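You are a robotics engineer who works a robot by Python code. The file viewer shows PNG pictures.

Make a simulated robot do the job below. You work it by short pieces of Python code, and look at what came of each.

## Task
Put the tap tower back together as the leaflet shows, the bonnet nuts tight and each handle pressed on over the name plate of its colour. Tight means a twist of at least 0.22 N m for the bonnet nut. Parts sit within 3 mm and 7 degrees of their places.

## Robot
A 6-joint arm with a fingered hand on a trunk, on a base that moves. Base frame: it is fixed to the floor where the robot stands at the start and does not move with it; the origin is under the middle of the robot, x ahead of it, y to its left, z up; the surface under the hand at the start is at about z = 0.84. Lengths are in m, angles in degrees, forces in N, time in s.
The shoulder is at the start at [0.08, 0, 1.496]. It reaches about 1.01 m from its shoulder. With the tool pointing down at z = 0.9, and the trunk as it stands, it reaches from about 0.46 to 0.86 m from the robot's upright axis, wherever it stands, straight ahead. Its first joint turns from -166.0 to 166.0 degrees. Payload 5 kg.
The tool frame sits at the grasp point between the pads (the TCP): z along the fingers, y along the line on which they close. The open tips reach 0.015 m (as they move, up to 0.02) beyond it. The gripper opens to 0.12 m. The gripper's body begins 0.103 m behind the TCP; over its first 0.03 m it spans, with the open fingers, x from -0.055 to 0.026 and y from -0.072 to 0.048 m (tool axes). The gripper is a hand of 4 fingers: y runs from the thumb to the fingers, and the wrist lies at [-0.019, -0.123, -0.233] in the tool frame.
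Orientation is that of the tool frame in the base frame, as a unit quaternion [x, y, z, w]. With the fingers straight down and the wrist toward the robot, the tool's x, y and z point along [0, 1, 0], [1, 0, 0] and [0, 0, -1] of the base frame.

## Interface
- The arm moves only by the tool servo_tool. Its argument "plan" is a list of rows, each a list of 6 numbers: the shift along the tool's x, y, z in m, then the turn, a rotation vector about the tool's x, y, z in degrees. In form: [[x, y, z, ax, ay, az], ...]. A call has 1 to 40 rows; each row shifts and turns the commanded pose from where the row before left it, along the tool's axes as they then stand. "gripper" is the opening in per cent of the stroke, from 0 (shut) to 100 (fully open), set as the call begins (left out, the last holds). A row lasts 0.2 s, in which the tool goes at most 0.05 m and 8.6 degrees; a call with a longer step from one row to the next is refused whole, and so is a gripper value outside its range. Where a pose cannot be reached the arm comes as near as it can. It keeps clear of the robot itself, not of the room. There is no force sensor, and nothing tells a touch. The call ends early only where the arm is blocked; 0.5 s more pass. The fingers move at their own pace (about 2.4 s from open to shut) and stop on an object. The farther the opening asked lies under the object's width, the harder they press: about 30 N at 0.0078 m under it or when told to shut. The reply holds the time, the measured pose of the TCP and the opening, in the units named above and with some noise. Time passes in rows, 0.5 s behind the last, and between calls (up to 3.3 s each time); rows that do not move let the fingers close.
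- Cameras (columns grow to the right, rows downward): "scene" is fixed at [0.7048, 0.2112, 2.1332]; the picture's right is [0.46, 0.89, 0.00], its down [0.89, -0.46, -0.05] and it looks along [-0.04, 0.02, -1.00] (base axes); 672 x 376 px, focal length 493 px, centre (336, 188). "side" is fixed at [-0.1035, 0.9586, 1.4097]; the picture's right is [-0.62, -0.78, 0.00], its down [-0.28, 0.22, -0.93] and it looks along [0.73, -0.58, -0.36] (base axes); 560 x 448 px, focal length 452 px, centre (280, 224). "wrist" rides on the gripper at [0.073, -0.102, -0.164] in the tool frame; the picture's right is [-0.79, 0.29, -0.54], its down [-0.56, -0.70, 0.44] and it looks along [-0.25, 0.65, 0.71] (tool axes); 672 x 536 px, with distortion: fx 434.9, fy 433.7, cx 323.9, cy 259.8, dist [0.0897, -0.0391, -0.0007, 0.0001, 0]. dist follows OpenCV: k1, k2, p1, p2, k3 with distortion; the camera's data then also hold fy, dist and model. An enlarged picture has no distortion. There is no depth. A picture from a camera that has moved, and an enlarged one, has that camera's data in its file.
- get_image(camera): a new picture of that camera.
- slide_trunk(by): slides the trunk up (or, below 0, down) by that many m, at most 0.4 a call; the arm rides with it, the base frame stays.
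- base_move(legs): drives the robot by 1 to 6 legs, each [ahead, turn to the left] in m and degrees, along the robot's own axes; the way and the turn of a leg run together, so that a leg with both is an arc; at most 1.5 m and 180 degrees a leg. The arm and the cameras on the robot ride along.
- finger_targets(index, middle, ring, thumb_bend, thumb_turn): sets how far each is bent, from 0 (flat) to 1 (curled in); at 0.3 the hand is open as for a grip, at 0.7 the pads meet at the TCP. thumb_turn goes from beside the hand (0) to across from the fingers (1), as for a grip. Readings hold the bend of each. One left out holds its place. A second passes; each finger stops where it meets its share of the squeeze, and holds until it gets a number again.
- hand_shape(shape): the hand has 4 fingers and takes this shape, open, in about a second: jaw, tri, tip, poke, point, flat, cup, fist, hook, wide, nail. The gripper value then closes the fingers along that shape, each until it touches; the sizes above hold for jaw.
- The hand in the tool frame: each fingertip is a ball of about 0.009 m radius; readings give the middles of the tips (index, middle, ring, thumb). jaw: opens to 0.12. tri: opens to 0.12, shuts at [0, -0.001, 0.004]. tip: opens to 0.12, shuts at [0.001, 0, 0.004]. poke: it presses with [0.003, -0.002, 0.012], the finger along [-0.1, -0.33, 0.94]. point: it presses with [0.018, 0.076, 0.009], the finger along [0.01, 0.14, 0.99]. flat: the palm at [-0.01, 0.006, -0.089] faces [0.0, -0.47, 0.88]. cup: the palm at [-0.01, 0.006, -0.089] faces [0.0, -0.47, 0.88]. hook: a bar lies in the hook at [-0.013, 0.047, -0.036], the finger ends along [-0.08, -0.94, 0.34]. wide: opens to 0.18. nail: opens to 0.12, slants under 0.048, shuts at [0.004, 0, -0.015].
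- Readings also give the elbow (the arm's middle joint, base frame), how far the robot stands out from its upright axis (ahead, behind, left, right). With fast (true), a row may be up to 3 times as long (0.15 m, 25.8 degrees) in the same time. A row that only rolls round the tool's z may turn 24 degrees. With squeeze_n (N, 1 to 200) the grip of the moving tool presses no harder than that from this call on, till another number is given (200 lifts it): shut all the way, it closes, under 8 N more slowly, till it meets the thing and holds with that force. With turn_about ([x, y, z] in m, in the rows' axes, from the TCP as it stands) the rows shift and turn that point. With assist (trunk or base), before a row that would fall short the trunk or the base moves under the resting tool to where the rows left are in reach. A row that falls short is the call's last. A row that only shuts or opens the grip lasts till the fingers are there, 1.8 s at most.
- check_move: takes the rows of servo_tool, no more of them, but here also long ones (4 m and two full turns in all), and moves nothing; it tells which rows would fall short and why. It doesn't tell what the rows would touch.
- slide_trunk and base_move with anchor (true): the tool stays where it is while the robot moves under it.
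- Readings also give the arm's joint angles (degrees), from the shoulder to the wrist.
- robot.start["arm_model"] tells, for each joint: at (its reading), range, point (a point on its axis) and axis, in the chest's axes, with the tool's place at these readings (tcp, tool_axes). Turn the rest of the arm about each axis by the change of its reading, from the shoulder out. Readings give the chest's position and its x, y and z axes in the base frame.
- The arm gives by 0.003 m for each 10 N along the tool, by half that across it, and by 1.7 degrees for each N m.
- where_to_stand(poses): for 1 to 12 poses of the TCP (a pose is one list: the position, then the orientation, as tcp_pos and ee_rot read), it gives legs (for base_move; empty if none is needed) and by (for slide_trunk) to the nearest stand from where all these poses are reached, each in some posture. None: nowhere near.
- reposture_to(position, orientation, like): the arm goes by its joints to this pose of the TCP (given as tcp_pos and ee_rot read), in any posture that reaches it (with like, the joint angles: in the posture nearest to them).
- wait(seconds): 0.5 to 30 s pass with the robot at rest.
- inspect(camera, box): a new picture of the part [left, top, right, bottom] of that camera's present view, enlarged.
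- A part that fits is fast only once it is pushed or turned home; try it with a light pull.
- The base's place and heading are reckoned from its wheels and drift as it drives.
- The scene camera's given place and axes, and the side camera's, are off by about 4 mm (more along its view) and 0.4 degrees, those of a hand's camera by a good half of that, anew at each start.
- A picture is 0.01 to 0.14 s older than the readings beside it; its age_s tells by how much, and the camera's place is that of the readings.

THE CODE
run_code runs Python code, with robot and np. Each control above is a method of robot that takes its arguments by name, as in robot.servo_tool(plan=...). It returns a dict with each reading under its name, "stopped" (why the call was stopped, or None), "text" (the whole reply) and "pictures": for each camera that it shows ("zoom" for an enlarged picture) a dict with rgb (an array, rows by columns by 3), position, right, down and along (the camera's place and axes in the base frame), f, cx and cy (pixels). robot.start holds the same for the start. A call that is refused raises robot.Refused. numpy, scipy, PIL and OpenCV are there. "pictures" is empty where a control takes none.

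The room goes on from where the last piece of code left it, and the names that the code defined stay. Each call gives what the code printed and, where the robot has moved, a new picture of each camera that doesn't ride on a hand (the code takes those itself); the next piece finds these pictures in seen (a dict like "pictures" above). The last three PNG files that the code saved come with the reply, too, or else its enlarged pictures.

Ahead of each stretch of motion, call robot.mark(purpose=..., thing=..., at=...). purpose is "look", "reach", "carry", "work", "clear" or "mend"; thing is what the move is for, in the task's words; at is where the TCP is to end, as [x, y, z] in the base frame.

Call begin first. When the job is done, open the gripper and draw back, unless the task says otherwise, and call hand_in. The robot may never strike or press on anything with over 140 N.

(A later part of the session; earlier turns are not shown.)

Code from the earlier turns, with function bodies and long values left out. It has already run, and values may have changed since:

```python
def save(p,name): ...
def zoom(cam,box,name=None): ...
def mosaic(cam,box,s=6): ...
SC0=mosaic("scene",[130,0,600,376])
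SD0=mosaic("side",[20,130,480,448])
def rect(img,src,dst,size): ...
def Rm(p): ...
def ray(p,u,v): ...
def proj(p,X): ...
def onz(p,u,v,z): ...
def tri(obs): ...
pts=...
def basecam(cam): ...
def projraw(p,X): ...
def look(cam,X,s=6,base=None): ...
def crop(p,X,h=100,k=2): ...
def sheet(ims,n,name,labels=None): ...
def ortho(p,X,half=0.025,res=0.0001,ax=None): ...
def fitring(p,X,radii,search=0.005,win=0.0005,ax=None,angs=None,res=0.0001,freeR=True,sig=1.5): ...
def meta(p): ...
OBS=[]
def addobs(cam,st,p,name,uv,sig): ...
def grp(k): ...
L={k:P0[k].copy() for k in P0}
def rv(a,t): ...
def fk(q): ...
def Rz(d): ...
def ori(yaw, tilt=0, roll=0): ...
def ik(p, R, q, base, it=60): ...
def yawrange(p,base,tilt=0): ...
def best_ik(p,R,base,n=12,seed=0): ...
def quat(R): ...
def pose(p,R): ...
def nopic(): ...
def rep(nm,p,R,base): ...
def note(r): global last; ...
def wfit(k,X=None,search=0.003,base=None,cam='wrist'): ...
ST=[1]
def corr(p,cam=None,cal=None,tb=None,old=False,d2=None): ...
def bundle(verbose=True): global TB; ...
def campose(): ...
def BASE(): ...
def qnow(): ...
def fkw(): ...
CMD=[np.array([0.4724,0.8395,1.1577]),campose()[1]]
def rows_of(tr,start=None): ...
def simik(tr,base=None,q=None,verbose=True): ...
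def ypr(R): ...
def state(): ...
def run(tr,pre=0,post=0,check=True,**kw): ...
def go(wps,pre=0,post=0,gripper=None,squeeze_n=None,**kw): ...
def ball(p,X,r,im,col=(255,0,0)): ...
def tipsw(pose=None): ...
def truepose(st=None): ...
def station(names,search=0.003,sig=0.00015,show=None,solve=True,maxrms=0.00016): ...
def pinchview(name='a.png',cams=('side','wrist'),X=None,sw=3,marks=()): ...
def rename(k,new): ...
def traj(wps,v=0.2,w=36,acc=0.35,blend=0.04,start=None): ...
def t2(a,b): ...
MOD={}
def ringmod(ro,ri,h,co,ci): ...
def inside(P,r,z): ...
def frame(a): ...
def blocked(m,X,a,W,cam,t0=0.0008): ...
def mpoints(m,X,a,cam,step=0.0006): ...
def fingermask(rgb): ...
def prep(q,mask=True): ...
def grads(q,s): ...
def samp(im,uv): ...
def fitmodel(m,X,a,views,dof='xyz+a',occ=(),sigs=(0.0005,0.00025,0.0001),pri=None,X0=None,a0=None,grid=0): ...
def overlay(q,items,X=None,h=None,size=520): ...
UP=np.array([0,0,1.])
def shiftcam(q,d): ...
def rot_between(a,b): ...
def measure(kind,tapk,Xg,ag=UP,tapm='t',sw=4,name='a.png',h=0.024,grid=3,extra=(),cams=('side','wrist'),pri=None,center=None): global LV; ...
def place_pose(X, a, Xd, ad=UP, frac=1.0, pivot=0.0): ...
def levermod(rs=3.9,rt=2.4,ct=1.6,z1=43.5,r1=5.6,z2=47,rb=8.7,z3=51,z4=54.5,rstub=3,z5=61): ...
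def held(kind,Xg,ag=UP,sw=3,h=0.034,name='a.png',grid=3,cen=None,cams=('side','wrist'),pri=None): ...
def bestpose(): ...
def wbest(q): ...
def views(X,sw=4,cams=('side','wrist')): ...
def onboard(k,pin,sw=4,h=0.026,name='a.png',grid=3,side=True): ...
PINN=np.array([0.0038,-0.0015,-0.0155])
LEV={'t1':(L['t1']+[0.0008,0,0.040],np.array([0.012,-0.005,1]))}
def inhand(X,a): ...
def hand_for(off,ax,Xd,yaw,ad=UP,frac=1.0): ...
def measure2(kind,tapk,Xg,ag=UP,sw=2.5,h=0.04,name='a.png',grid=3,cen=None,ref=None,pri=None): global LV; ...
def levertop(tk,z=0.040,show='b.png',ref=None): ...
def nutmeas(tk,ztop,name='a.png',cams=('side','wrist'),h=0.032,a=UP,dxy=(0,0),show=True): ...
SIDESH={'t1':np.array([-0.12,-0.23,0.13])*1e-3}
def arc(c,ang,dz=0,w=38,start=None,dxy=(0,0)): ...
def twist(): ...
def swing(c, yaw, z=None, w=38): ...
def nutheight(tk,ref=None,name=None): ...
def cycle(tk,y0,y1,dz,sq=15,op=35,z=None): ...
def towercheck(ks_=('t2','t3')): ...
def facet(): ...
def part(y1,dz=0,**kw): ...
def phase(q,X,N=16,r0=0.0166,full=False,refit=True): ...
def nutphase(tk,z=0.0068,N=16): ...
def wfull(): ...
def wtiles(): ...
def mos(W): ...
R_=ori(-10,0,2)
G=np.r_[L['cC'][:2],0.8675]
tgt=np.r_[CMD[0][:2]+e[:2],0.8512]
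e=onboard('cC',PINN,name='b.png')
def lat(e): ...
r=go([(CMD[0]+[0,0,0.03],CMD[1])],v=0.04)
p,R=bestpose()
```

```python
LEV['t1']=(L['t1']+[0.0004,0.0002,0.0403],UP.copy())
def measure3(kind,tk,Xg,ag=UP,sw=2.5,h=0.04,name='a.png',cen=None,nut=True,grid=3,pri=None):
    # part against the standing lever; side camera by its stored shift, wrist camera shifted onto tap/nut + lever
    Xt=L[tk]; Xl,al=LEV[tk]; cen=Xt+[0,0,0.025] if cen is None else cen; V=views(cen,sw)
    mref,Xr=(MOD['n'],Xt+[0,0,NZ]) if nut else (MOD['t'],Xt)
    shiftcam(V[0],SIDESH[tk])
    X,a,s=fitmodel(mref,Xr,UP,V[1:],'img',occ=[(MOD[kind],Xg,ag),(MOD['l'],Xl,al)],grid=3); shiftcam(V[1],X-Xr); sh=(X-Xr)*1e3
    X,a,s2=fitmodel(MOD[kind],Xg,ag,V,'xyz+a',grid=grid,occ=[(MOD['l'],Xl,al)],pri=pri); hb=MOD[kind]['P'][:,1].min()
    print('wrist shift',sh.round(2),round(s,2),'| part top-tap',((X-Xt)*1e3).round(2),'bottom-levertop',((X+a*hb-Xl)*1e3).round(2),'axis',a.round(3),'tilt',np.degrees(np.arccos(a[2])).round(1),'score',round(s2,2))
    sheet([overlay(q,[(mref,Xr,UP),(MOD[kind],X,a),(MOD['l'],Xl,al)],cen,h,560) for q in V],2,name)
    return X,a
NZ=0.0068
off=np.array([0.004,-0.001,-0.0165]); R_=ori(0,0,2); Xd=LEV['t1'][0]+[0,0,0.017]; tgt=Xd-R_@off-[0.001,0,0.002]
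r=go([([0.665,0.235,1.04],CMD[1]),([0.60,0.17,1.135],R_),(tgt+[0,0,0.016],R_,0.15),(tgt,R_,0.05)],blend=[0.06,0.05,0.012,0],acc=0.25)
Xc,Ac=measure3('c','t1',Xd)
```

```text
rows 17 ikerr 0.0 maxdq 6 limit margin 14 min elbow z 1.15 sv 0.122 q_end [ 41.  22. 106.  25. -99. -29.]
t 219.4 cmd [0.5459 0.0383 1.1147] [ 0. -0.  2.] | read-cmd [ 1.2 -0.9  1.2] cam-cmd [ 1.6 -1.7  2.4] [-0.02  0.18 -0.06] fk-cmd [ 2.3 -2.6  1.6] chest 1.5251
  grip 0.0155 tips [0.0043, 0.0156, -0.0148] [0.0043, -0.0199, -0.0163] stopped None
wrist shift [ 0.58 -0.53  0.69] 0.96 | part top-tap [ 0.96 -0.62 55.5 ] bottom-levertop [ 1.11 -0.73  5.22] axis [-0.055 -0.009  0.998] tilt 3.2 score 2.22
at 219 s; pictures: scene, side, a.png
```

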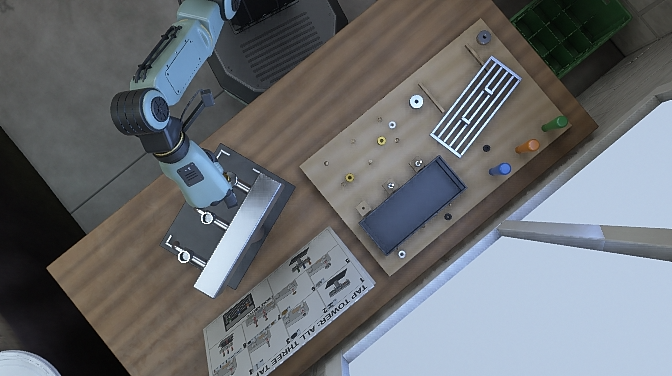

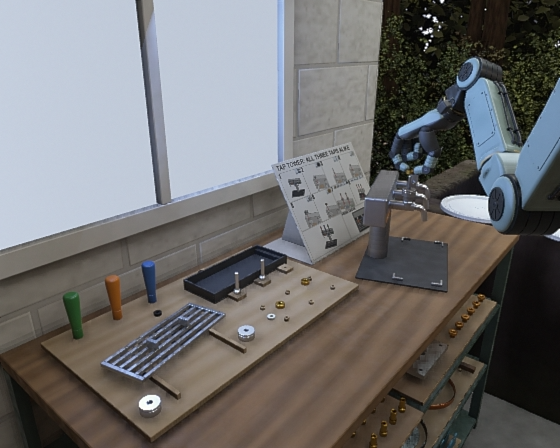

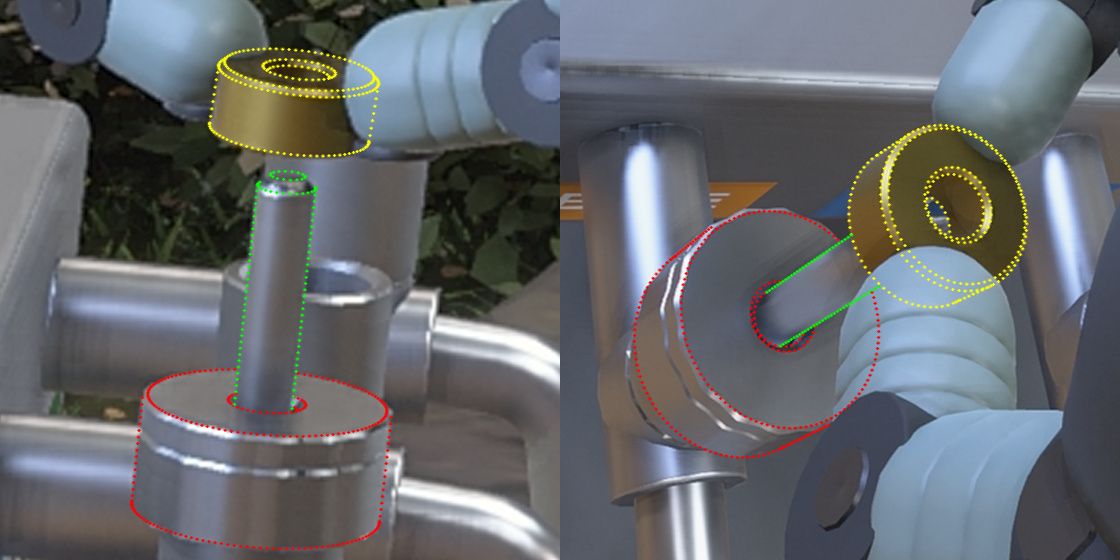

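```python
Xl=LEV['t1'][0]
p1=place_pose(Xc,Ac,Xl+[0,0,0.0125]); p2=place_pose(Xc,Ac,Xl+[0,0,0.003])
r=go([(p1[0],p1[1],0.015),(p2[0],p2[1],0.015)],blend=0.001,w=12)
Xc,Ac=measure3('c','t1',Xl+[0,0,0.003],h=0.034)
```

```text
rows 7 ikerr 0.1 maxdq 1 limit margin 14 min elbow z 1.16 sv 0.178 q_end [  40.   23.  105.   22. -100.  -30.]
t 221.0 cmd [0.5444 0.0389 1.1026] [-0.  -3.1  1.5] | read-cmd [ 1.8 -0.5  2.5] cam-cmd [ 3.7 -1.1  1.9] [ 0.06  0.14 -0.08] fk-cmd [ 3.  -0.8  2.8] chest 1.5251
  grip 0.016 tips [0.0043, 0.0156, -0.0148] [0.0024, -0.0191, -0.0157] stopped None
wrist shift [ 0.69 -0.64  0.76] 0.92 | part top-tap [ 0.89  1.1  44.92] bottom-levertop [ 0.3   0.17 -5.36] axis [0.019 0.073 0.997] tilt 4.3 score 2.3
at 221 s; pictures: scene, side, a.png
```

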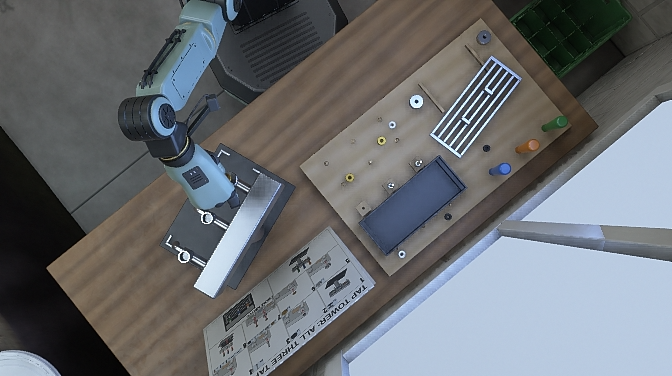

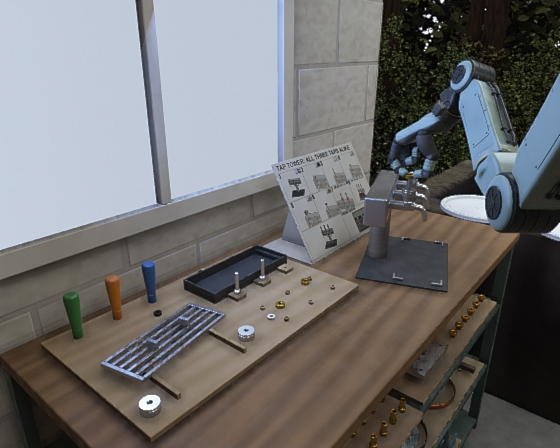

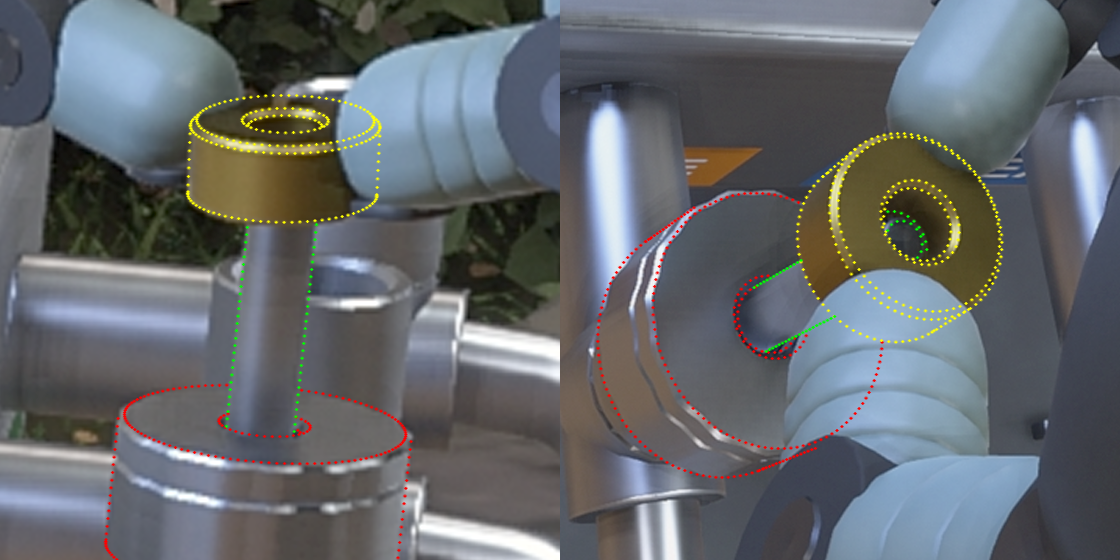

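```python
p1=CMD[0]+[-0.0007,-0.001,-0.003]; p2=CMD[0]+[-0.0009,-0.001,-0.0275]
r=go([(p1,CMD[1],0.012),(p2,CMD[1],0.025)],blend=0.002); print(r['chest axes'][0])
Xc,Ac=measure3('c','t1',L['t1']+[0,0,0.0175],h=0.034,grid=1.5)
```

```text
rows 7 ikerr 0.0 maxdq 1 limit margin 15 min elbow z 1.16 sv 0.176 q_end [ 40.  21. 102.  22. -96. -31.]
t 222.7 cmd [0.5435 0.0379 1.0751] [-0.  -3.1  1.5] | read-cmd [3.4 0.1 4.1] cam-cmd [1.1 0.6 4.1] [-0.    0.12 -0.08] fk-cmd [ 2.6 -1.5  4.5] chest 1.5251
  grip 0.0161 tips [0.0036, 0.016, -0.0153] [0.0024, -0.0191, -0.0157] stopped None
[0.9999, 0.0111, -0.0002]
wrist shift [ 0.87 -0.    0.7 ] 0.93 | part top-tap [-0.26  0.15 19.17] bottom-levertop [ -0.77   0.16 -31.12] axis [ 0.012 -0.021  1.   ] tilt 1.4 score 1.96
at 223 s; pictures: scene, side, a.png
```

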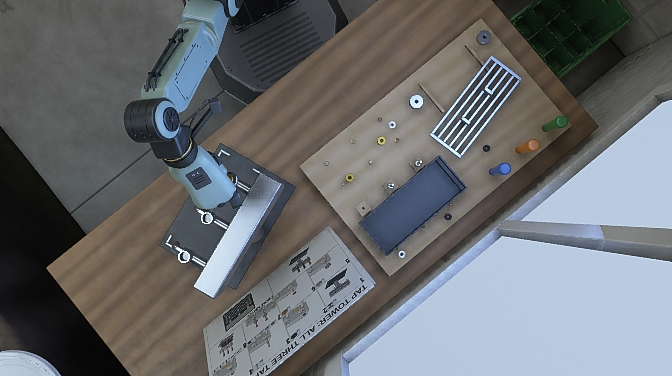

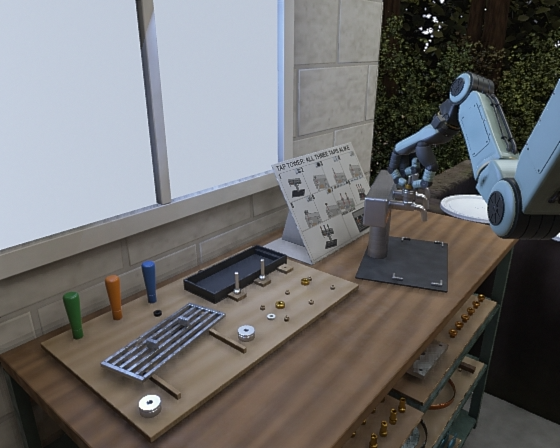

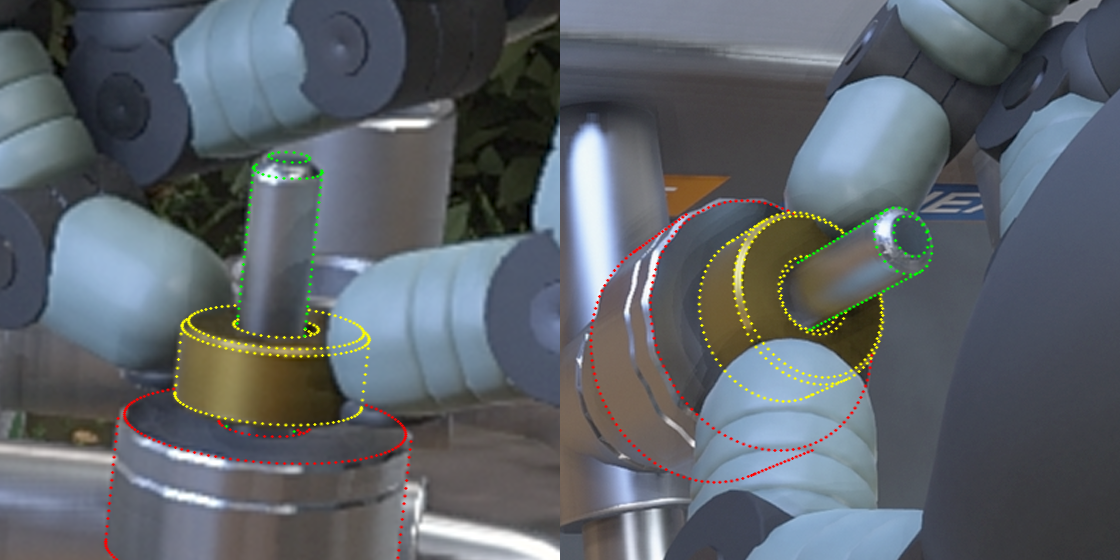

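```python
r=run([(CMD[0]+[0,0,-0.0016],CMD[1])])
robot.mark(purpose="clear",thing="brass collar for the first tap",at=list(CMD[0]))
r=run([],post=1,gripper=25)
Xc,Ac=measure3('c','t1',L['t1']+[0,0,0.0168],h=0.034,grid=1.5)
SCc=corr(SC0,'scene');SDc=corr(SD0,'side')
for k in ['hG','hO','hB','gr1','gr2','gr3','gr4']:
    L[k]=t2(*pts[k])[0]; print(k,L[k])
b=list(BASE())
for cz in (1.3,1.35,1.4,1.45):
    b[3]=cz
    for yaw,roll in [(-40,12),(-50,8),(-50,12),(-50,16)]: rep(f'sA {yaw} {roll}',np.r_[L['sA'][:2],0.852],ori(yaw,0,roll),b)
    print([(k,dz,(yawrange(L[k]+[0,0,dz],b) or [None])[0]) for k in('t2','t3') for dz in (0,0.07)])
```

```text
rows 1 ikerr 0.0 maxdq 1 limit margin 19 min elbow z 1.16 sv 0.176 q_end [ 40.  21. 102.  22. -96. -31.]
t 223.2 cmd [0.5435 0.0379 1.0735] [-0.  -3.1  1.5] | read-cmd [0.5 0.3 4.8] cam-cmd [ 2.3 -1.   3.5] [ 0.01  0.18 -0.16] fk-cmd [ 2.4 -1.3  4. ] chest 1.5252
  grip 0.0161 tips [0.0036, 0.016, -0.0153] [0.0024, -0.0191, -0.0157] stopped None
t 224.7 cmd [0.5435 0.0379 1.0735] [-0.  -3.1  1.5] | read-cmd [ 1.6 -1.3  4.1] cam-cmd [1.8 0.3 4.3] [ 0.09  0.15 -0.11] fk-cmd [ 1.6 -0.6  3. ] chest 1.5251
  grip 0.0323 tips [0.0028, 0.0254, -0.0155] [0.0035, -0.025, -0.0163] stopped None
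wrist shift [ 1.2  -0.34  1.07] 0.92 | part top-tap [-0.04  0.09 16.68] bottom-levertop [ -0.45  -0.11 -33.62] axis [ 0.001 -0.     1.   ] tilt 0.1 score 2.4
hG [0.7714 0.7974 0.9557]
hO [0.7898 0.7092 0.9558]
hB [0.8077 0.6209 0.9559]
gr1 [0.5407 0.7553 0.8776]
gr2 [0.6299 0.7967 0.8782]
gr3 [0.7376 0.5635 0.8646]
gr4 [0.6481 0.5217 0.8637]
sA -40 12 1.3 (array([-31.,  44.,  60., -32., -81.,  74.]), 'elbow', array([0.32, 0.49, 1.03]), 'sv', np.float64(0.108))
sA -50 8 1.3 (array([-33.,  51.,  47., -36., -86.,  85.]), 'elbow', array([0.34, 0.51, 1.07]), 'sv', np.float64(0.076))
sA -50 12 1.3 (array([-32.,  47.,  53., -35., -85.,  85.]), 'elbow', array([0.33, 0.5 , 1.05]), 'sv', np.float64(0.091))
sA -50 16 1.3 (array([-32.,  44.,  59., -35., -83.,  86.]), 'elbow', array([0.32, 0.49, 1.03]), 'sv', np.float64(0.103))
[('t2', 0, [-70, 20]), ('t2', 0.07, None), ('t3', 0, [-135, 45]), ('t3', 0.07, [-110, 40])]
sA -40 12 1.35 (array([-31.,  43.,  53., -33., -75.,  78.]), 'elbow', array([0.32, 0.48, 1.08]), 'sv', np.float64(0.093))
sA -50 8 1.35 (array([-33.,  52.,  37., -37., -78.,  90.]), 'elbow', array([0.35, 0.51, 1.13]), 'sv', np.float64(0.055))
sA -50 12 1.35 (array([-32.,  47.,  45., -36., -78.,  90.]), 'elbow', array([0.33, 0.5 , 1.1 ]), 'sv', np.float64(0.073))
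sA -50 16 1.35 (array([-32.,  44.,  51., -36., -77.,  91.]), 'elbow', array([0.32, 0.49, 1.08]), 'sv', np.float64(0.087))
[('t2', 0, [-90, 35]), ('t2', 0.07, [-55, 10]), ('t3', 0, [-135, 45]), ('t3', 0.07, [-135, 45])]
sA -40 12 1.4 (array([-31.,  44.,  43., -34., -67.,  84.]), 'elbow', array([0.32, 0.49, 1.13]), 'sv', np.float64(0.07))
sA -50 8 1.4 None
sA -50 12 1.4 (array([-32.,  50.,  31., -38., -69.,  97.]), 'elbow', array([0.34, 0.51, 1.17]), 'sv', np.float64(0.042))
sA -50 16 1.4 (array([-32.,  45.,  40., -38., -69.,  97.]), 'elbow', array([0.32, 0.49, 1.14]), 'sv', np.float64(0.063))
[('t2', 0, [-105, 50]), ('t2', 0.07, [-85, 30]), ('t3', 0, [-135, 40]), ('t3', 0.07, [-135, 45])]
sA -40 12 1.45 (array([-31.,  50.,  22., -39., -55.,  94.]), 'elbow', array([0.34, 0.5 , 1.22]), 'sv', np.float64(0.023))
sA -50 8 1.45 None
sA -50 12 1.45 None
sA -50 16 1.45 None
[('t2', 0, [-115, 90]), ('t2', 0.07, [-100, 45]), ('t3', 0, [-130, 40]), ('t3', 0.07, [-135, 40])]
at 225 s; pictures: scene, side, a.png
```

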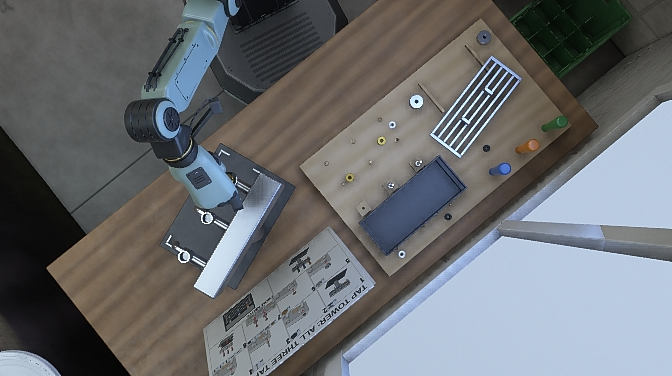

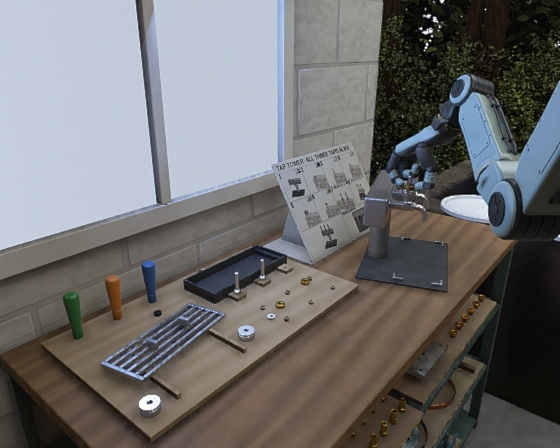

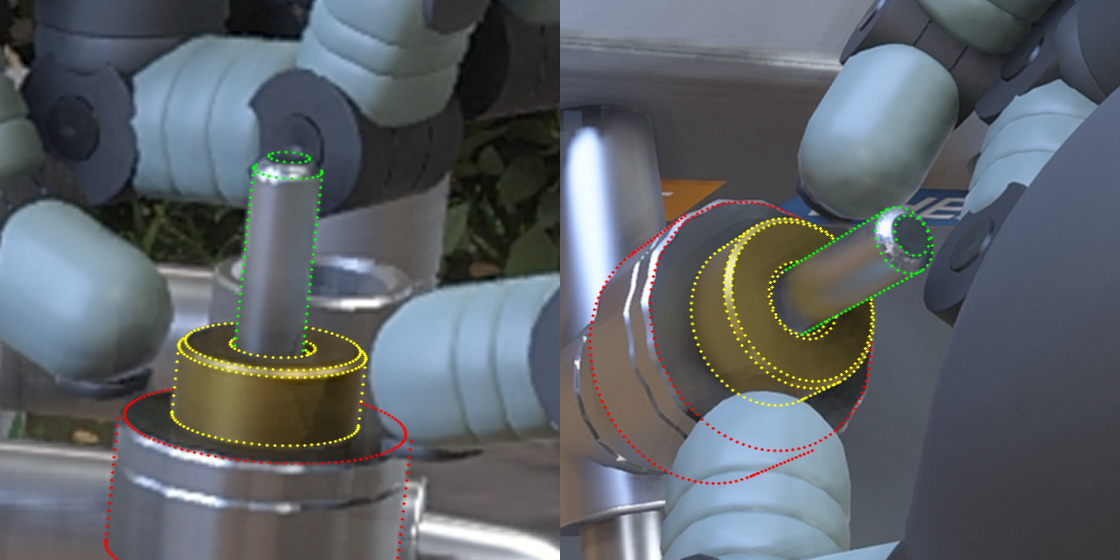

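```python
CMD[0]=CMD[0]+[0.0013,-0.0004,0.0023]
def trunk(by,anchor=False):
    z0=last['chest position'][2]; r=note(robot.slide_trunk(by=by,anchor=anchor) if anchor else robot.slide_trunk(by=by))
    if not anchor: CMD[0]=CMD[0]+[0,0,r['chest position'][2]-z0]
    if r['stopped']: print(r['text'])
    state(); return r
R_=ori(-48,0,12); G=np.r_[L['sA'][:2],0.8672]; tgt=G-R_@PINN; print(tgt)
robot.mark(purpose="reach",thing="black seal for the second tap",at=list(tgt))
r=go([(CMD[0]+[0,0,0.052],CMD[1],0.1),([0.61,0.30,1.12],ori(-20,0,6)),(tgt+[0,0,0.19],R_)],blend=[0.015,0.1,0],gripper=23)
trunk(-0.155)
F=station(['sA'],solve=False)
e=onboard('sA',PINN,h=0.075,sw=1.5)
```

```text
[0.7478 0.6348 0.8512]
rows 21 ikerr 0.1 maxdq 10 limit margin 12 min elbow z 1.14 sv 0.083 q_end [-32.  46.  50. -35. -79.  86.]
t 229.4 cmd [0.7478 0.6348 1.0412] [-48.  -0.  12.] | read-cmd [-0.5  0.3 -1.1] cam-cmd [-0.6 -0.2  0.1] [-0.14  0.31  0.34] fk-cmd [-0.5  0.6  0.2] chest 1.5251
  grip 0.0274 tips [0.0043, 0.0234, -0.0151] [0.0031, -0.0239, -0.0158] stopped None
t 231.8 cmd [0.7478 0.6348 0.8852] [-48.  -0.  12.] | read-cmd [-1.3  2.1  1.7] cam-cmd [-1.5  0.8  0.3] [0.02 0.31 0.42] fk-cmd [-0.3  0.6  0.3] chest 1.3691
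  grip 0.0274 tips [0.0043, 0.0234, -0.0151] [0.0031, -0.0239, -0.0158] stopped None
  sA [-2.59 -0.42] [4.12 8.59] 0.15 ok
sA seen-L [-2.21 -0.8   0.  ] part-pinch [ -1.31  -1.9  -37.11] tool [-9.82  0.68 35.85] score 0.97 true-cmd [-1.   1.1  0.7]
at 232 s; pictures: scene, side, a.png
```

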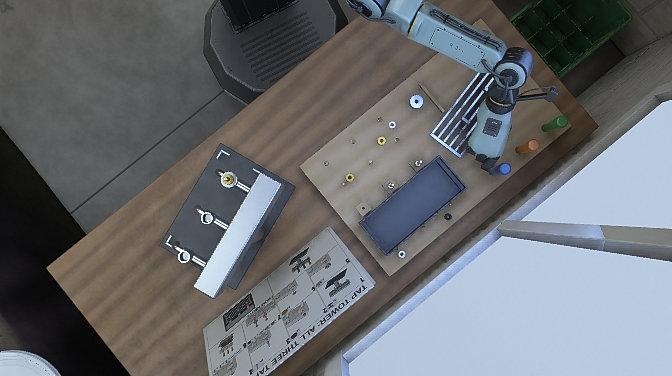

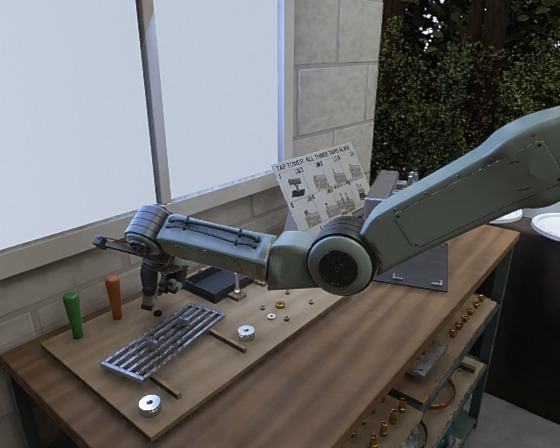

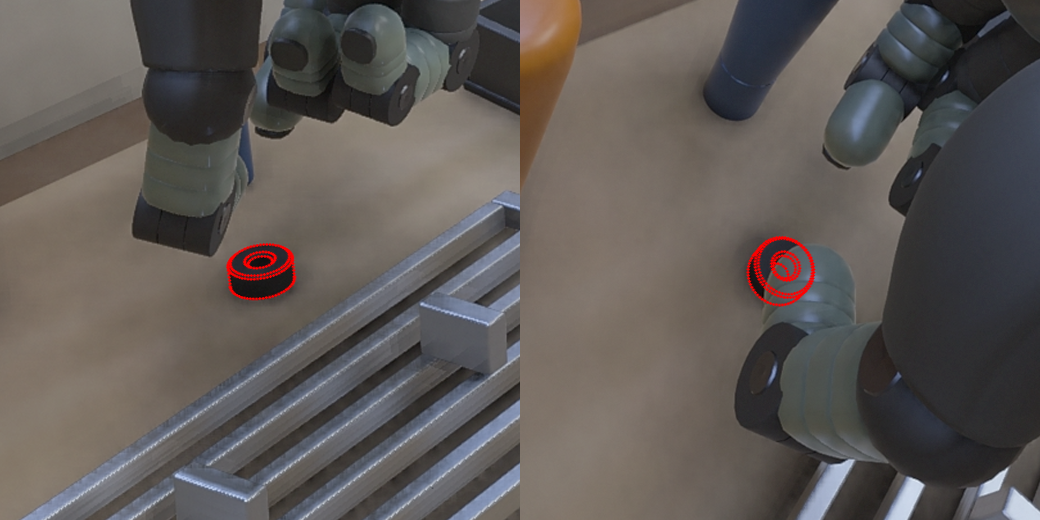

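```python
OBS[:]=[o for o in OBS if o['st']!=ST[0]]
r=go([(np.r_[CMD[0][:2]+e[:2]*0.7,0.8545],CMD[1])],v=0.05); print(r['chest axes'][0])
e=onboard('sA',PINN,h=0.04,sw=3)
```

```text
rows 4 ikerr 0.0 maxdq 2 limit margin 37 min elbow z 1.11 sv 0.072 q_end [-32.  46.  44. -36. -75.  89.]
t 232.8 cmd [0.7469 0.6334 0.8545] [-48.  -0.  12.] | read-cmd [-0.8  0.7  2.5] cam-cmd [0.3 0.8 1.9] [-0.11  0.3   0.47] fk-cmd [0.5 0.2 0.6] chest 1.3691
  grip 0.0274 tips [0.0043, 0.0234, -0.0151] [0.0031, -0.0239, -0.0158] stopped None
[0.9999, 0.011, -0.0002]
sA seen-L [-1.45 -1.97  0.  ] part-pinch [-0.64 -1.13 -7.19] tool [-2.68  0.43  6.78] score 0.91 true-cmd [0.  0.5 1.6]
at 233 s; pictures: scene, side, a.png
```

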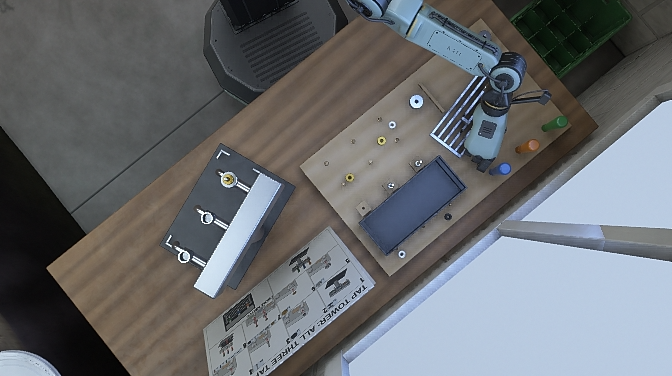

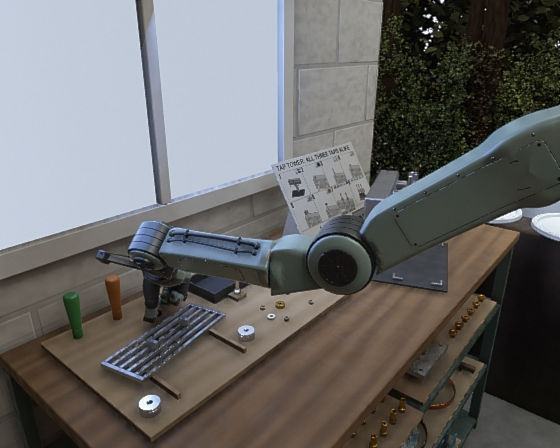

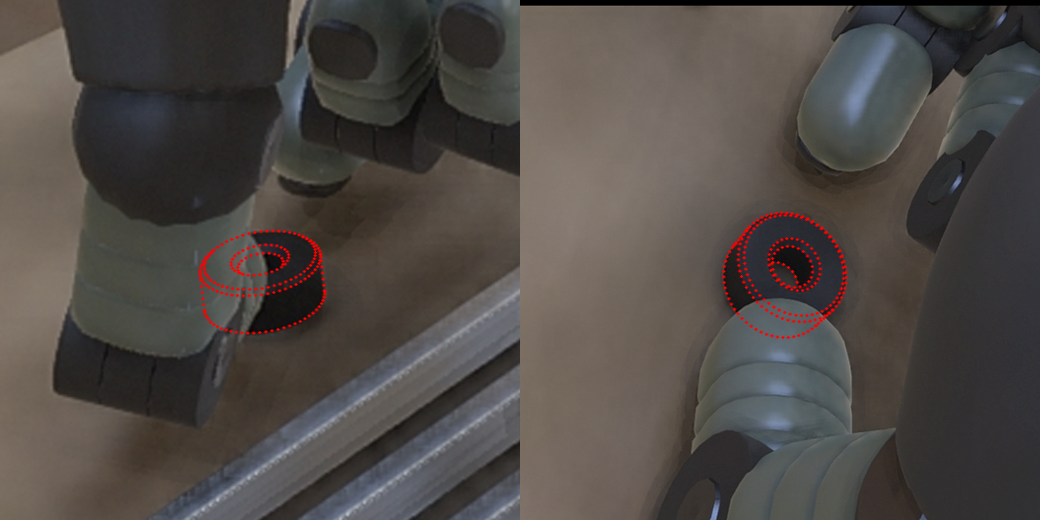

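```python
xt=np.r_[CMD[1][:2,0],0]; p1=CMD[0]+np.r_[e[:2],0]-0.0007*xt
r=run([(p1+[0,0,-0.002],CMD[1]),(p1+[0,0,-0.0042],CMD[1])]); print(r['chest axes'][0])
r=run([],post=1,gripper=0,squeeze_n=5); print(r['chest axes'][0])
robot.mark(purpose="carry",thing="black seal for the second tap",at=[0.597,-0.04,1.075])
r=go([(CMD[0]+[0,0,0.03],CMD[1])],v=0.04)
p,R=bestpose(); Xs,As=held('s',p+R@[0.003,-0.002,-0.012],h=0.024,sw=5)
```

```text
rows 2 ikerr 0.0 maxdq 1 limit margin 40 min elbow z 1.11 sv 0.072 q_end [-32.  46.  44. -36. -75.  90.]
t 233.5 cmd [0.7457 0.6318 0.8503] [-48.  -0.  12.] | read-cmd [0.3 1.2 1.4] cam-cmd [ 0.1 -0.6  1.5] [0.01 0.35 0.38] fk-cmd [ 0.4 -0.2  0.1] chest 1.3691
  grip 0.0274 tips [0.0043, 0.0234, -0.0151] [0.0031, -0.0239, -0.0158] stopped None
[0.9999, 0.011, -0.0001]
t 234.8 cmd [0.7457 0.6318 0.8503] [-48.  -0.  12.] | read-cmd [0.5 1.4 1.7] cam-cmd [ 0.2 -0.4  1.8] [0.03 0.33 0.38] fk-cmd [0.8 0.1 0.8] chest 1.3691
  grip 0.0112 tips [0.0046, 0.0134, -0.0152] [0.0039, -0.0177, -0.0171] stopped None
[0.9999, 0.011, -0.0001]
rows 5 ikerr 0.1 maxdq 1 limit margin 36 min elbow z 1.11 sv 0.075 q_end [-32.  45.  50. -35. -79.  86.]
t 236.2 cmd [0.7457 0.6318 0.8803] [-48.  -0.  12.] | read-cmd [0.3 2.5 2.1] cam-cmd [-0.4  0.1  1.5] [0.01 0.35 0.42] fk-cmd [ 0.4 -0.4  0.2] chest 1.3691
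  grip 0.0094 tips [0.0049, 0.011, -0.0143] [0.0022, -0.0179, -0.0174] stopped None
held [0.7452 0.6361 0.8953] d [0.3 1.8 1.4] axis [-0.033  0.042  0.999] tilt 3.1 tool [ 0.0054 -0.0032 -0.0126] score 1.45
at 236 s; pictures: scene, side, a.png
```

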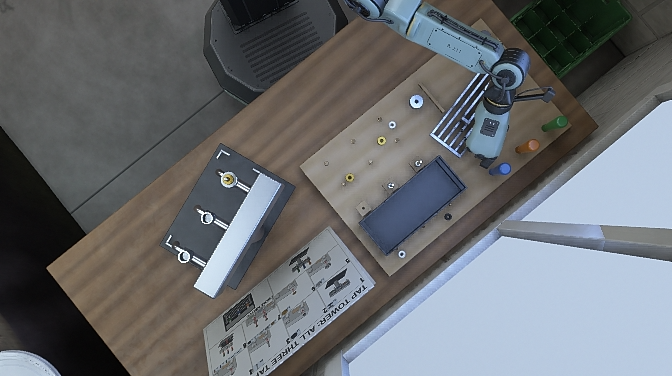

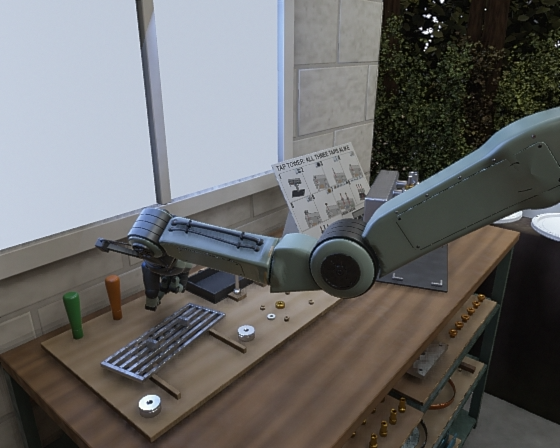

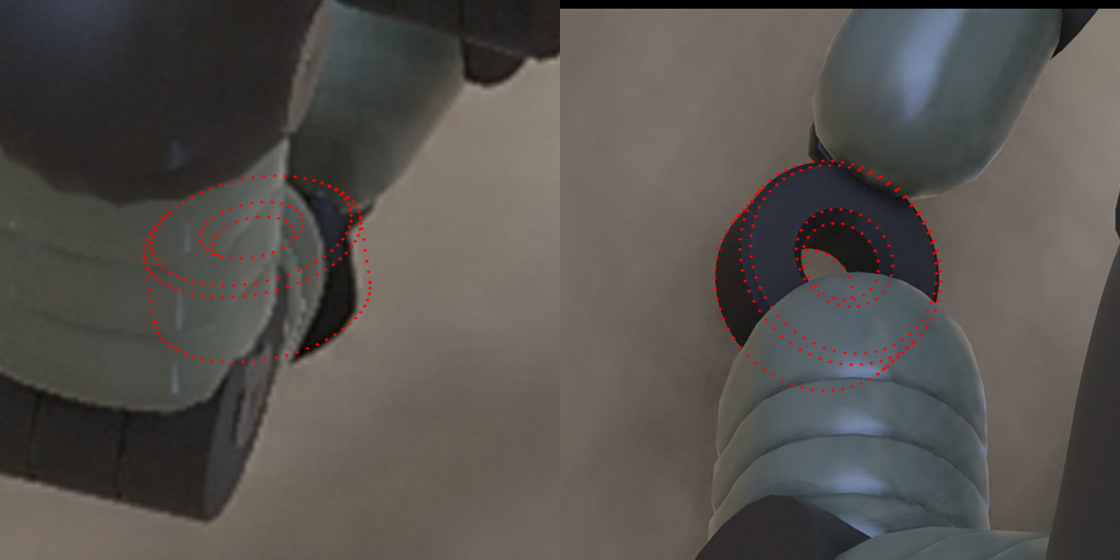

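```python
def heldw(kind,offg,axg=None,name='b.png',h=0.022,sw=5):
    # in-hand pose from the wrist view alone, depth kept near the guess
    p,R=bestpose(); Xg=p+R@offg; ag=UP if axg is None else R@axg; hb=MOD[kind]['P'][:,1].min()
    V=views(Xg+ag*hb/2,sw,('wrist',)); X,a,s=fitmodel(MOD[kind],Xg,ag,V,'img',grid=3); X,a,s=fitmodel(MOD[kind],X,a,V,'img+a' and 'xyz+a',sigs=(0.0003,0.0001),pri=(0.0015,1))
    print('in hand',(R.T@(X-p)).round(4),'axis world',a.round(3),'score',round(s,2))
    if name: sheet([overlay(V[0],[(MOD[kind],X,a)],Xg+ag*hb/2,h,420)],1,name)
    return R.T@(X-p),R.T@a
off,ax=heldw('s',np.array([0.0045,-0.003,-0.012]))
for k in('t2','t3'):
    q=views(L[k],4,('side',))[0]; q['mask'][:]=False
    X,a,s=fitmodel(MOD['t'],L[k],UP,[q],'img',grid=1,occ=[(MOD['l'],*LEV['t1']),(MOD['c'],L['t1']+[0,0,0.0168],UP),(MOD['n'],L['t1']+[0,0,0.0068],UP)]); print(k,(X-L[k])*1e3,s)
trunk(0.10)
Xd=L['t2']+[0,0,0.019]; tgt,R_=hand_for(off,ax,Xd,-5); print(ypr(R_))
r=go([([0.72,0.56,1.06],CMD[1]),([0.62,0.14,1.16],R_),(tgt+[0.002,0.01,0.07],R_,0.2),(tgt,R_,0.06)],blend=[0.06,0.08,0.04,0],acc=0.25)
Xs,As=measure('s','t2',Xd)
```

```text
in hand [ 0.0046 -0.0029 -0.0127] axis world [-0.023  0.052  0.998] score 1.06
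t2 [-0.1593 -0.2275  0.0432] 0.8583747881278574
t3 [-0.1817 -0.2971  0.1094] 1.667416461584236
t 238.0 cmd [0.7457 0.6318 0.9816] [-48.  -0.  12.] | read-cmd [ 0.1  2.  -0.4] cam-cmd [0.2 0.1 0.4] [-0.02  0.34  0.46] fk-cmd [1.7 0.4 1.3] chest 1.4704
  grip 0.0093 tips [0.0049, 0.011, -0.0143] [0.0023, -0.0174, -0.0161] stopped None
[-4.6317 -3.2887 12.7781]
rows 27 ikerr 0.1 maxdq 9 limit margin 6 min elbow z 1.12 sv 0.091 q_end [ 46.  39.  80.  30. -97. -26.]
t 243.8 cmd [ 0.5985 -0.0407  1.0815] [-4.6 -3.3 12.8] | read-cmd [ 4.3 -0.1  0.3] cam-cmd [ 3.7  1.5 -0.3] [ 0.27  0.02 -0.04] fk-cmd [4.3 0.2 0.5] chest 1.4704
  grip 0.0091 tips [0.0049, 0.011, -0.0143] [0.0023, -0.0174, -0.0161] stopped None
shifts [array([-0.21, -0.29,  0.04]), array([ 1.08, -0.49,  0.91])] | top [ 3.27  1.22 17.12] bottom [3.68 1.47 9.14] axis [-0.051 -0.032  0.998] tilt 3.5 score 1.6
at 244 s; pictures: scene, side, b.png, a.png
```

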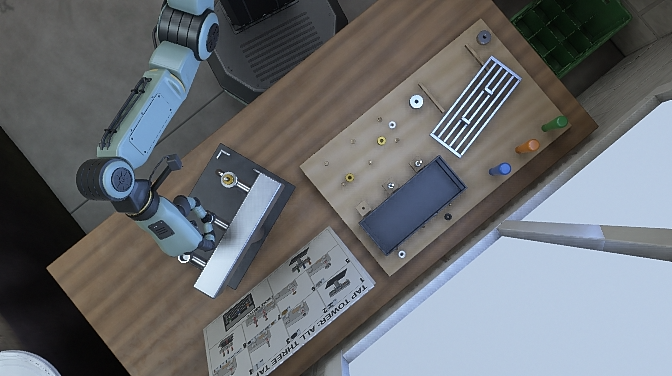

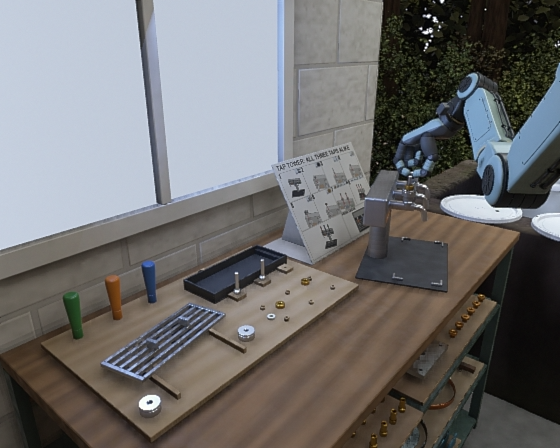

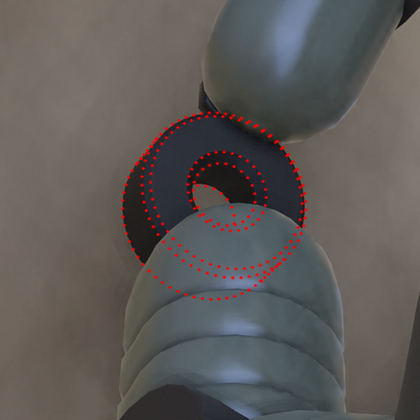

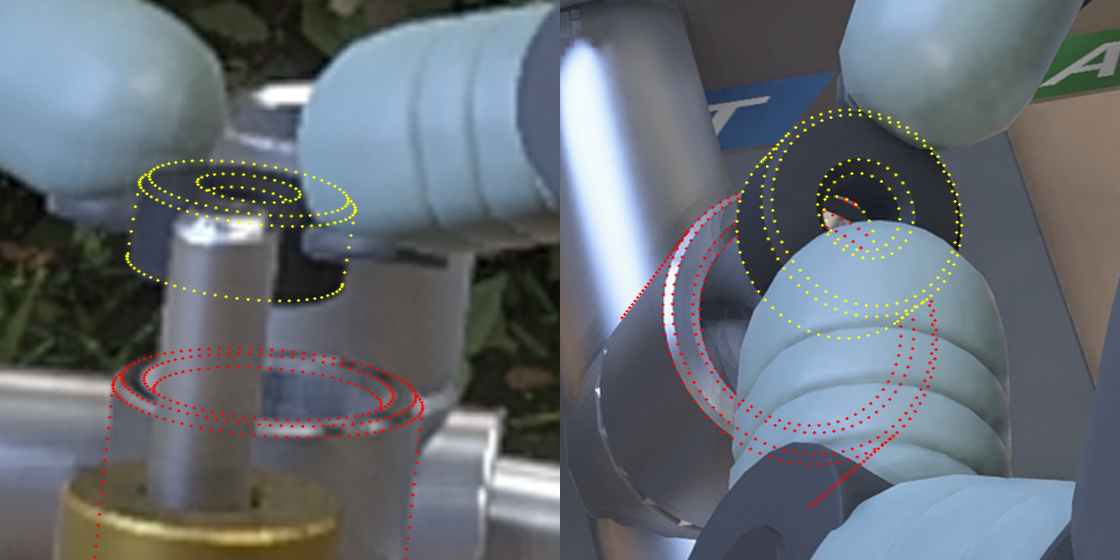

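```python
SIDESH['t2']=np.array([-0.17,-0.25,0.06])*1e-3; SIDESH['t3']=np.array([-0.18,-0.28,0.1])*1e-3
Xd=L['t2']+[0,0,0.010]
r=go([place_pose(Xs,As,Xd)],v=0.02,w=12)
Xs,As=measure('s','t2',Xd,grid=2.25,sw=5,h=0.02)
```

```text
rows 4 ikerr 0.1 maxdq 1 limit margin 17 min elbow z 1.18 sv 0.140 q_end [ 45.  39.  80.  27. -98. -26.]
t 245.1 cmd [ 0.5946 -0.0423  1.0745] [-4.8 -6.1 10.7] | read-cmd [1.5 0.2 1.6] cam-cmd [3.3 0.7 1.3] [-0.   -0.05  0.11] fk-cmd [3.9 0.4 1.2] chest 1.4704
  grip 0.0091 tips [0.0049, 0.011, -0.0143] [0.0023, -0.0174, -0.0161] stopped None
shifts [array([-0.23, -0.35,  0.1 ]), array([ 0.8 , -0.78,  0.7 ])] | top [-0.4   0.06 10.51] bottom [-0.34  0.06  2.51] axis [-0.007 -0.     1.   ] tilt 0.4 score 1.51
at 245 s; pictures: scene, side, a.png
```

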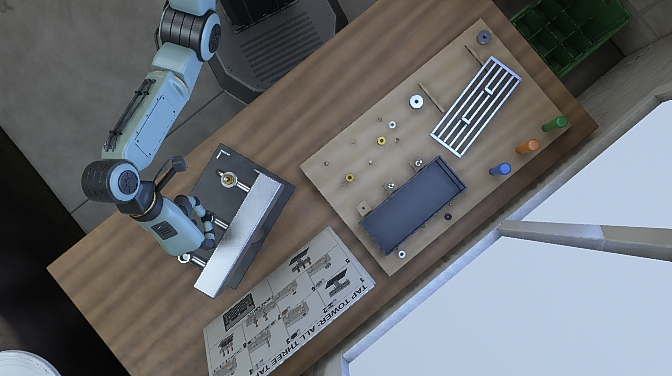

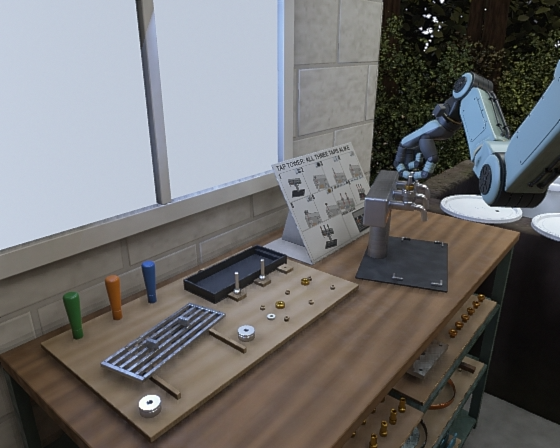

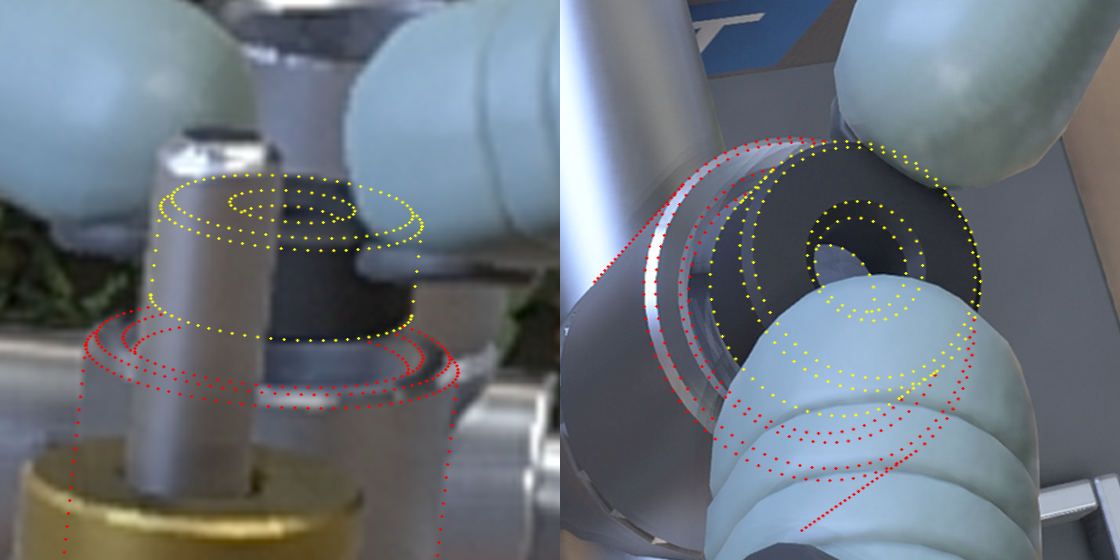

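```python
r=go([(CMD[0]+[0.0003,0,-0.0042],CMD[1])],v=0.01); print(r['chest axes'][0])
Xs,As=measure('s','t2',L['t2']+[0,0,0.0066],grid=1.5,sw=5,h=0.02,name='b.png')
eb=Xs+As*-0.008-L['t2']
if np.hypot(*eb[:2])<0.0006 and eb[2]<-0.0006:
    robot.mark(purpose="clear",thing="black seal for the second tap",at=list(CMD[0]))
    r=run([],post=1,gripper=17)
    q=views(L['t2']-[0,0,0.008],4,('wrist',))[0]
    X,a,s=fitmodel(MOD['t'],L['t2'],UP,[q],'img',grid=3); shiftcam(q,X-L['t2'])
    sheet([overlay(q,[(MOD['t'],L['t2'],UP),(MOD['s'],L['t2']-[0,0,0.016],UP)],L['t2'],0.018,400)],1,'a.png')
```

```text
rows 3 ikerr 0.0 maxdq 1 limit margin 17 min elbow z 1.18 sv 0.139 q_end [ 45.  39.  80.  26. -98. -27.]
t 246.2 cmd [ 0.5949 -0.0423  1.0703] [-4.8 -6.1 10.7] | read-cmd [ 3.5  0.1 -0.1] cam-cmd [ 1.8  1.2 -0.6] [0.01 0.07 0.12] fk-cmd [ 4.   0.5 -0.1] chest 1.4703
  grip 0.0095 tips [0.0048, 0.0115, -0.0148] [0.0023, -0.0174, -0.0161] stopped None
[0.9999, 0.0111, -0.0002]
shifts [array([-0.21, -0.27,  0.01]), array([0.99, 0.  , 0.68])] | top [-0.43 -0.13  5.79] bottom [-0.57 -0.23 -2.21] axis [0.017 0.013 1.   ] tilt 1.2 score 1.28
at 246 s; pictures: scene, side, b.png
```

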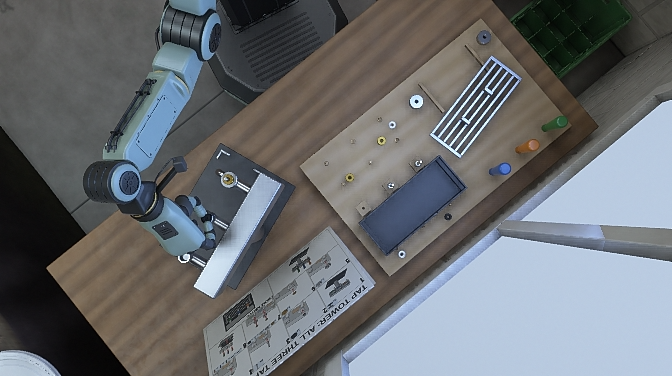

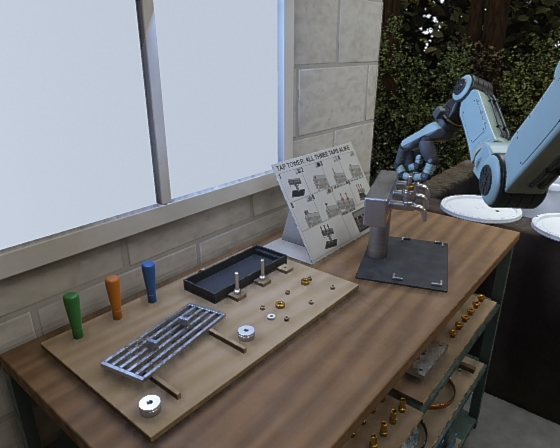

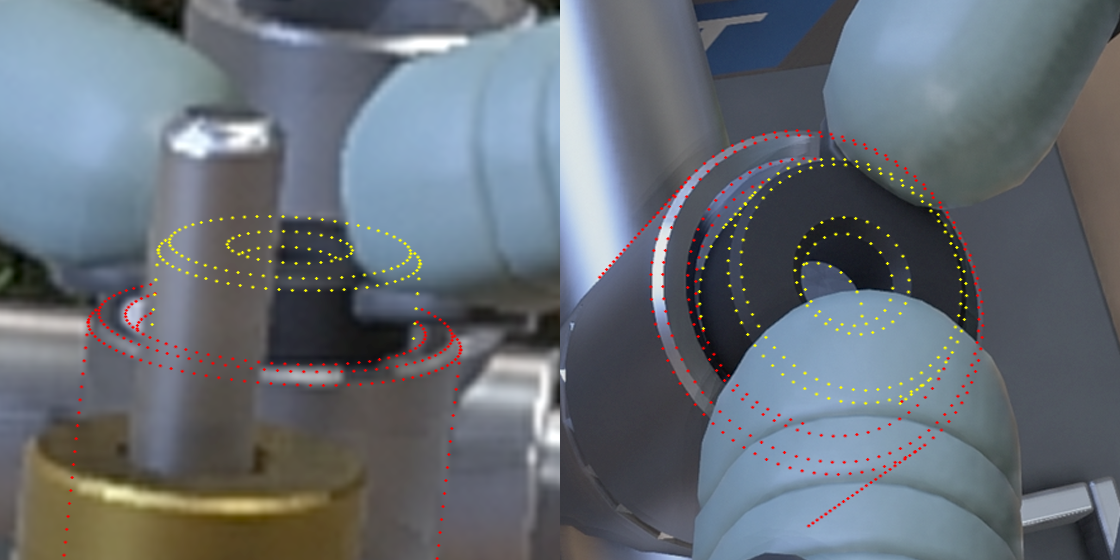

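```python
robot.mark(purpose="clear",thing="black seal for the second tap",at=list(CMD[0]))
r=run([],post=1,gripper=16)
def sealcheck(tk,name='b.png'):
    q=views(L[tk]-[0,0,0.008],4,('wrist',))[0]
    X,a,s=fitmodel(MOD['t'],L[tk],UP,[q],'img',grid=3); shiftcam(q,X-L[tk])
    sheet([overlay(q,[(MOD['t'],L[tk],UP),(MOD['s'],L[tk]-[0,0,0.016],UP)],L[tk],0.018,400)],1,name)
sealcheck('t2')
```

```text
t 247.7 cmd [ 0.5949 -0.0423  1.0703] [-4.8 -6.1 10.7] | read-cmd [ 3.3  0.  -0.2] cam-cmd [ 1.6  0.9 -0.7] [0.01 0.04 0.11] fk-cmd [ 3.3 -0.8  0.6] chest 1.4704
  grip 0.0189 tips [0.0043, 0.0169, -0.0149] [0.0028, -0.0207, -0.017] stopped None
at 248 s; pictures: scene, side, b.png
```

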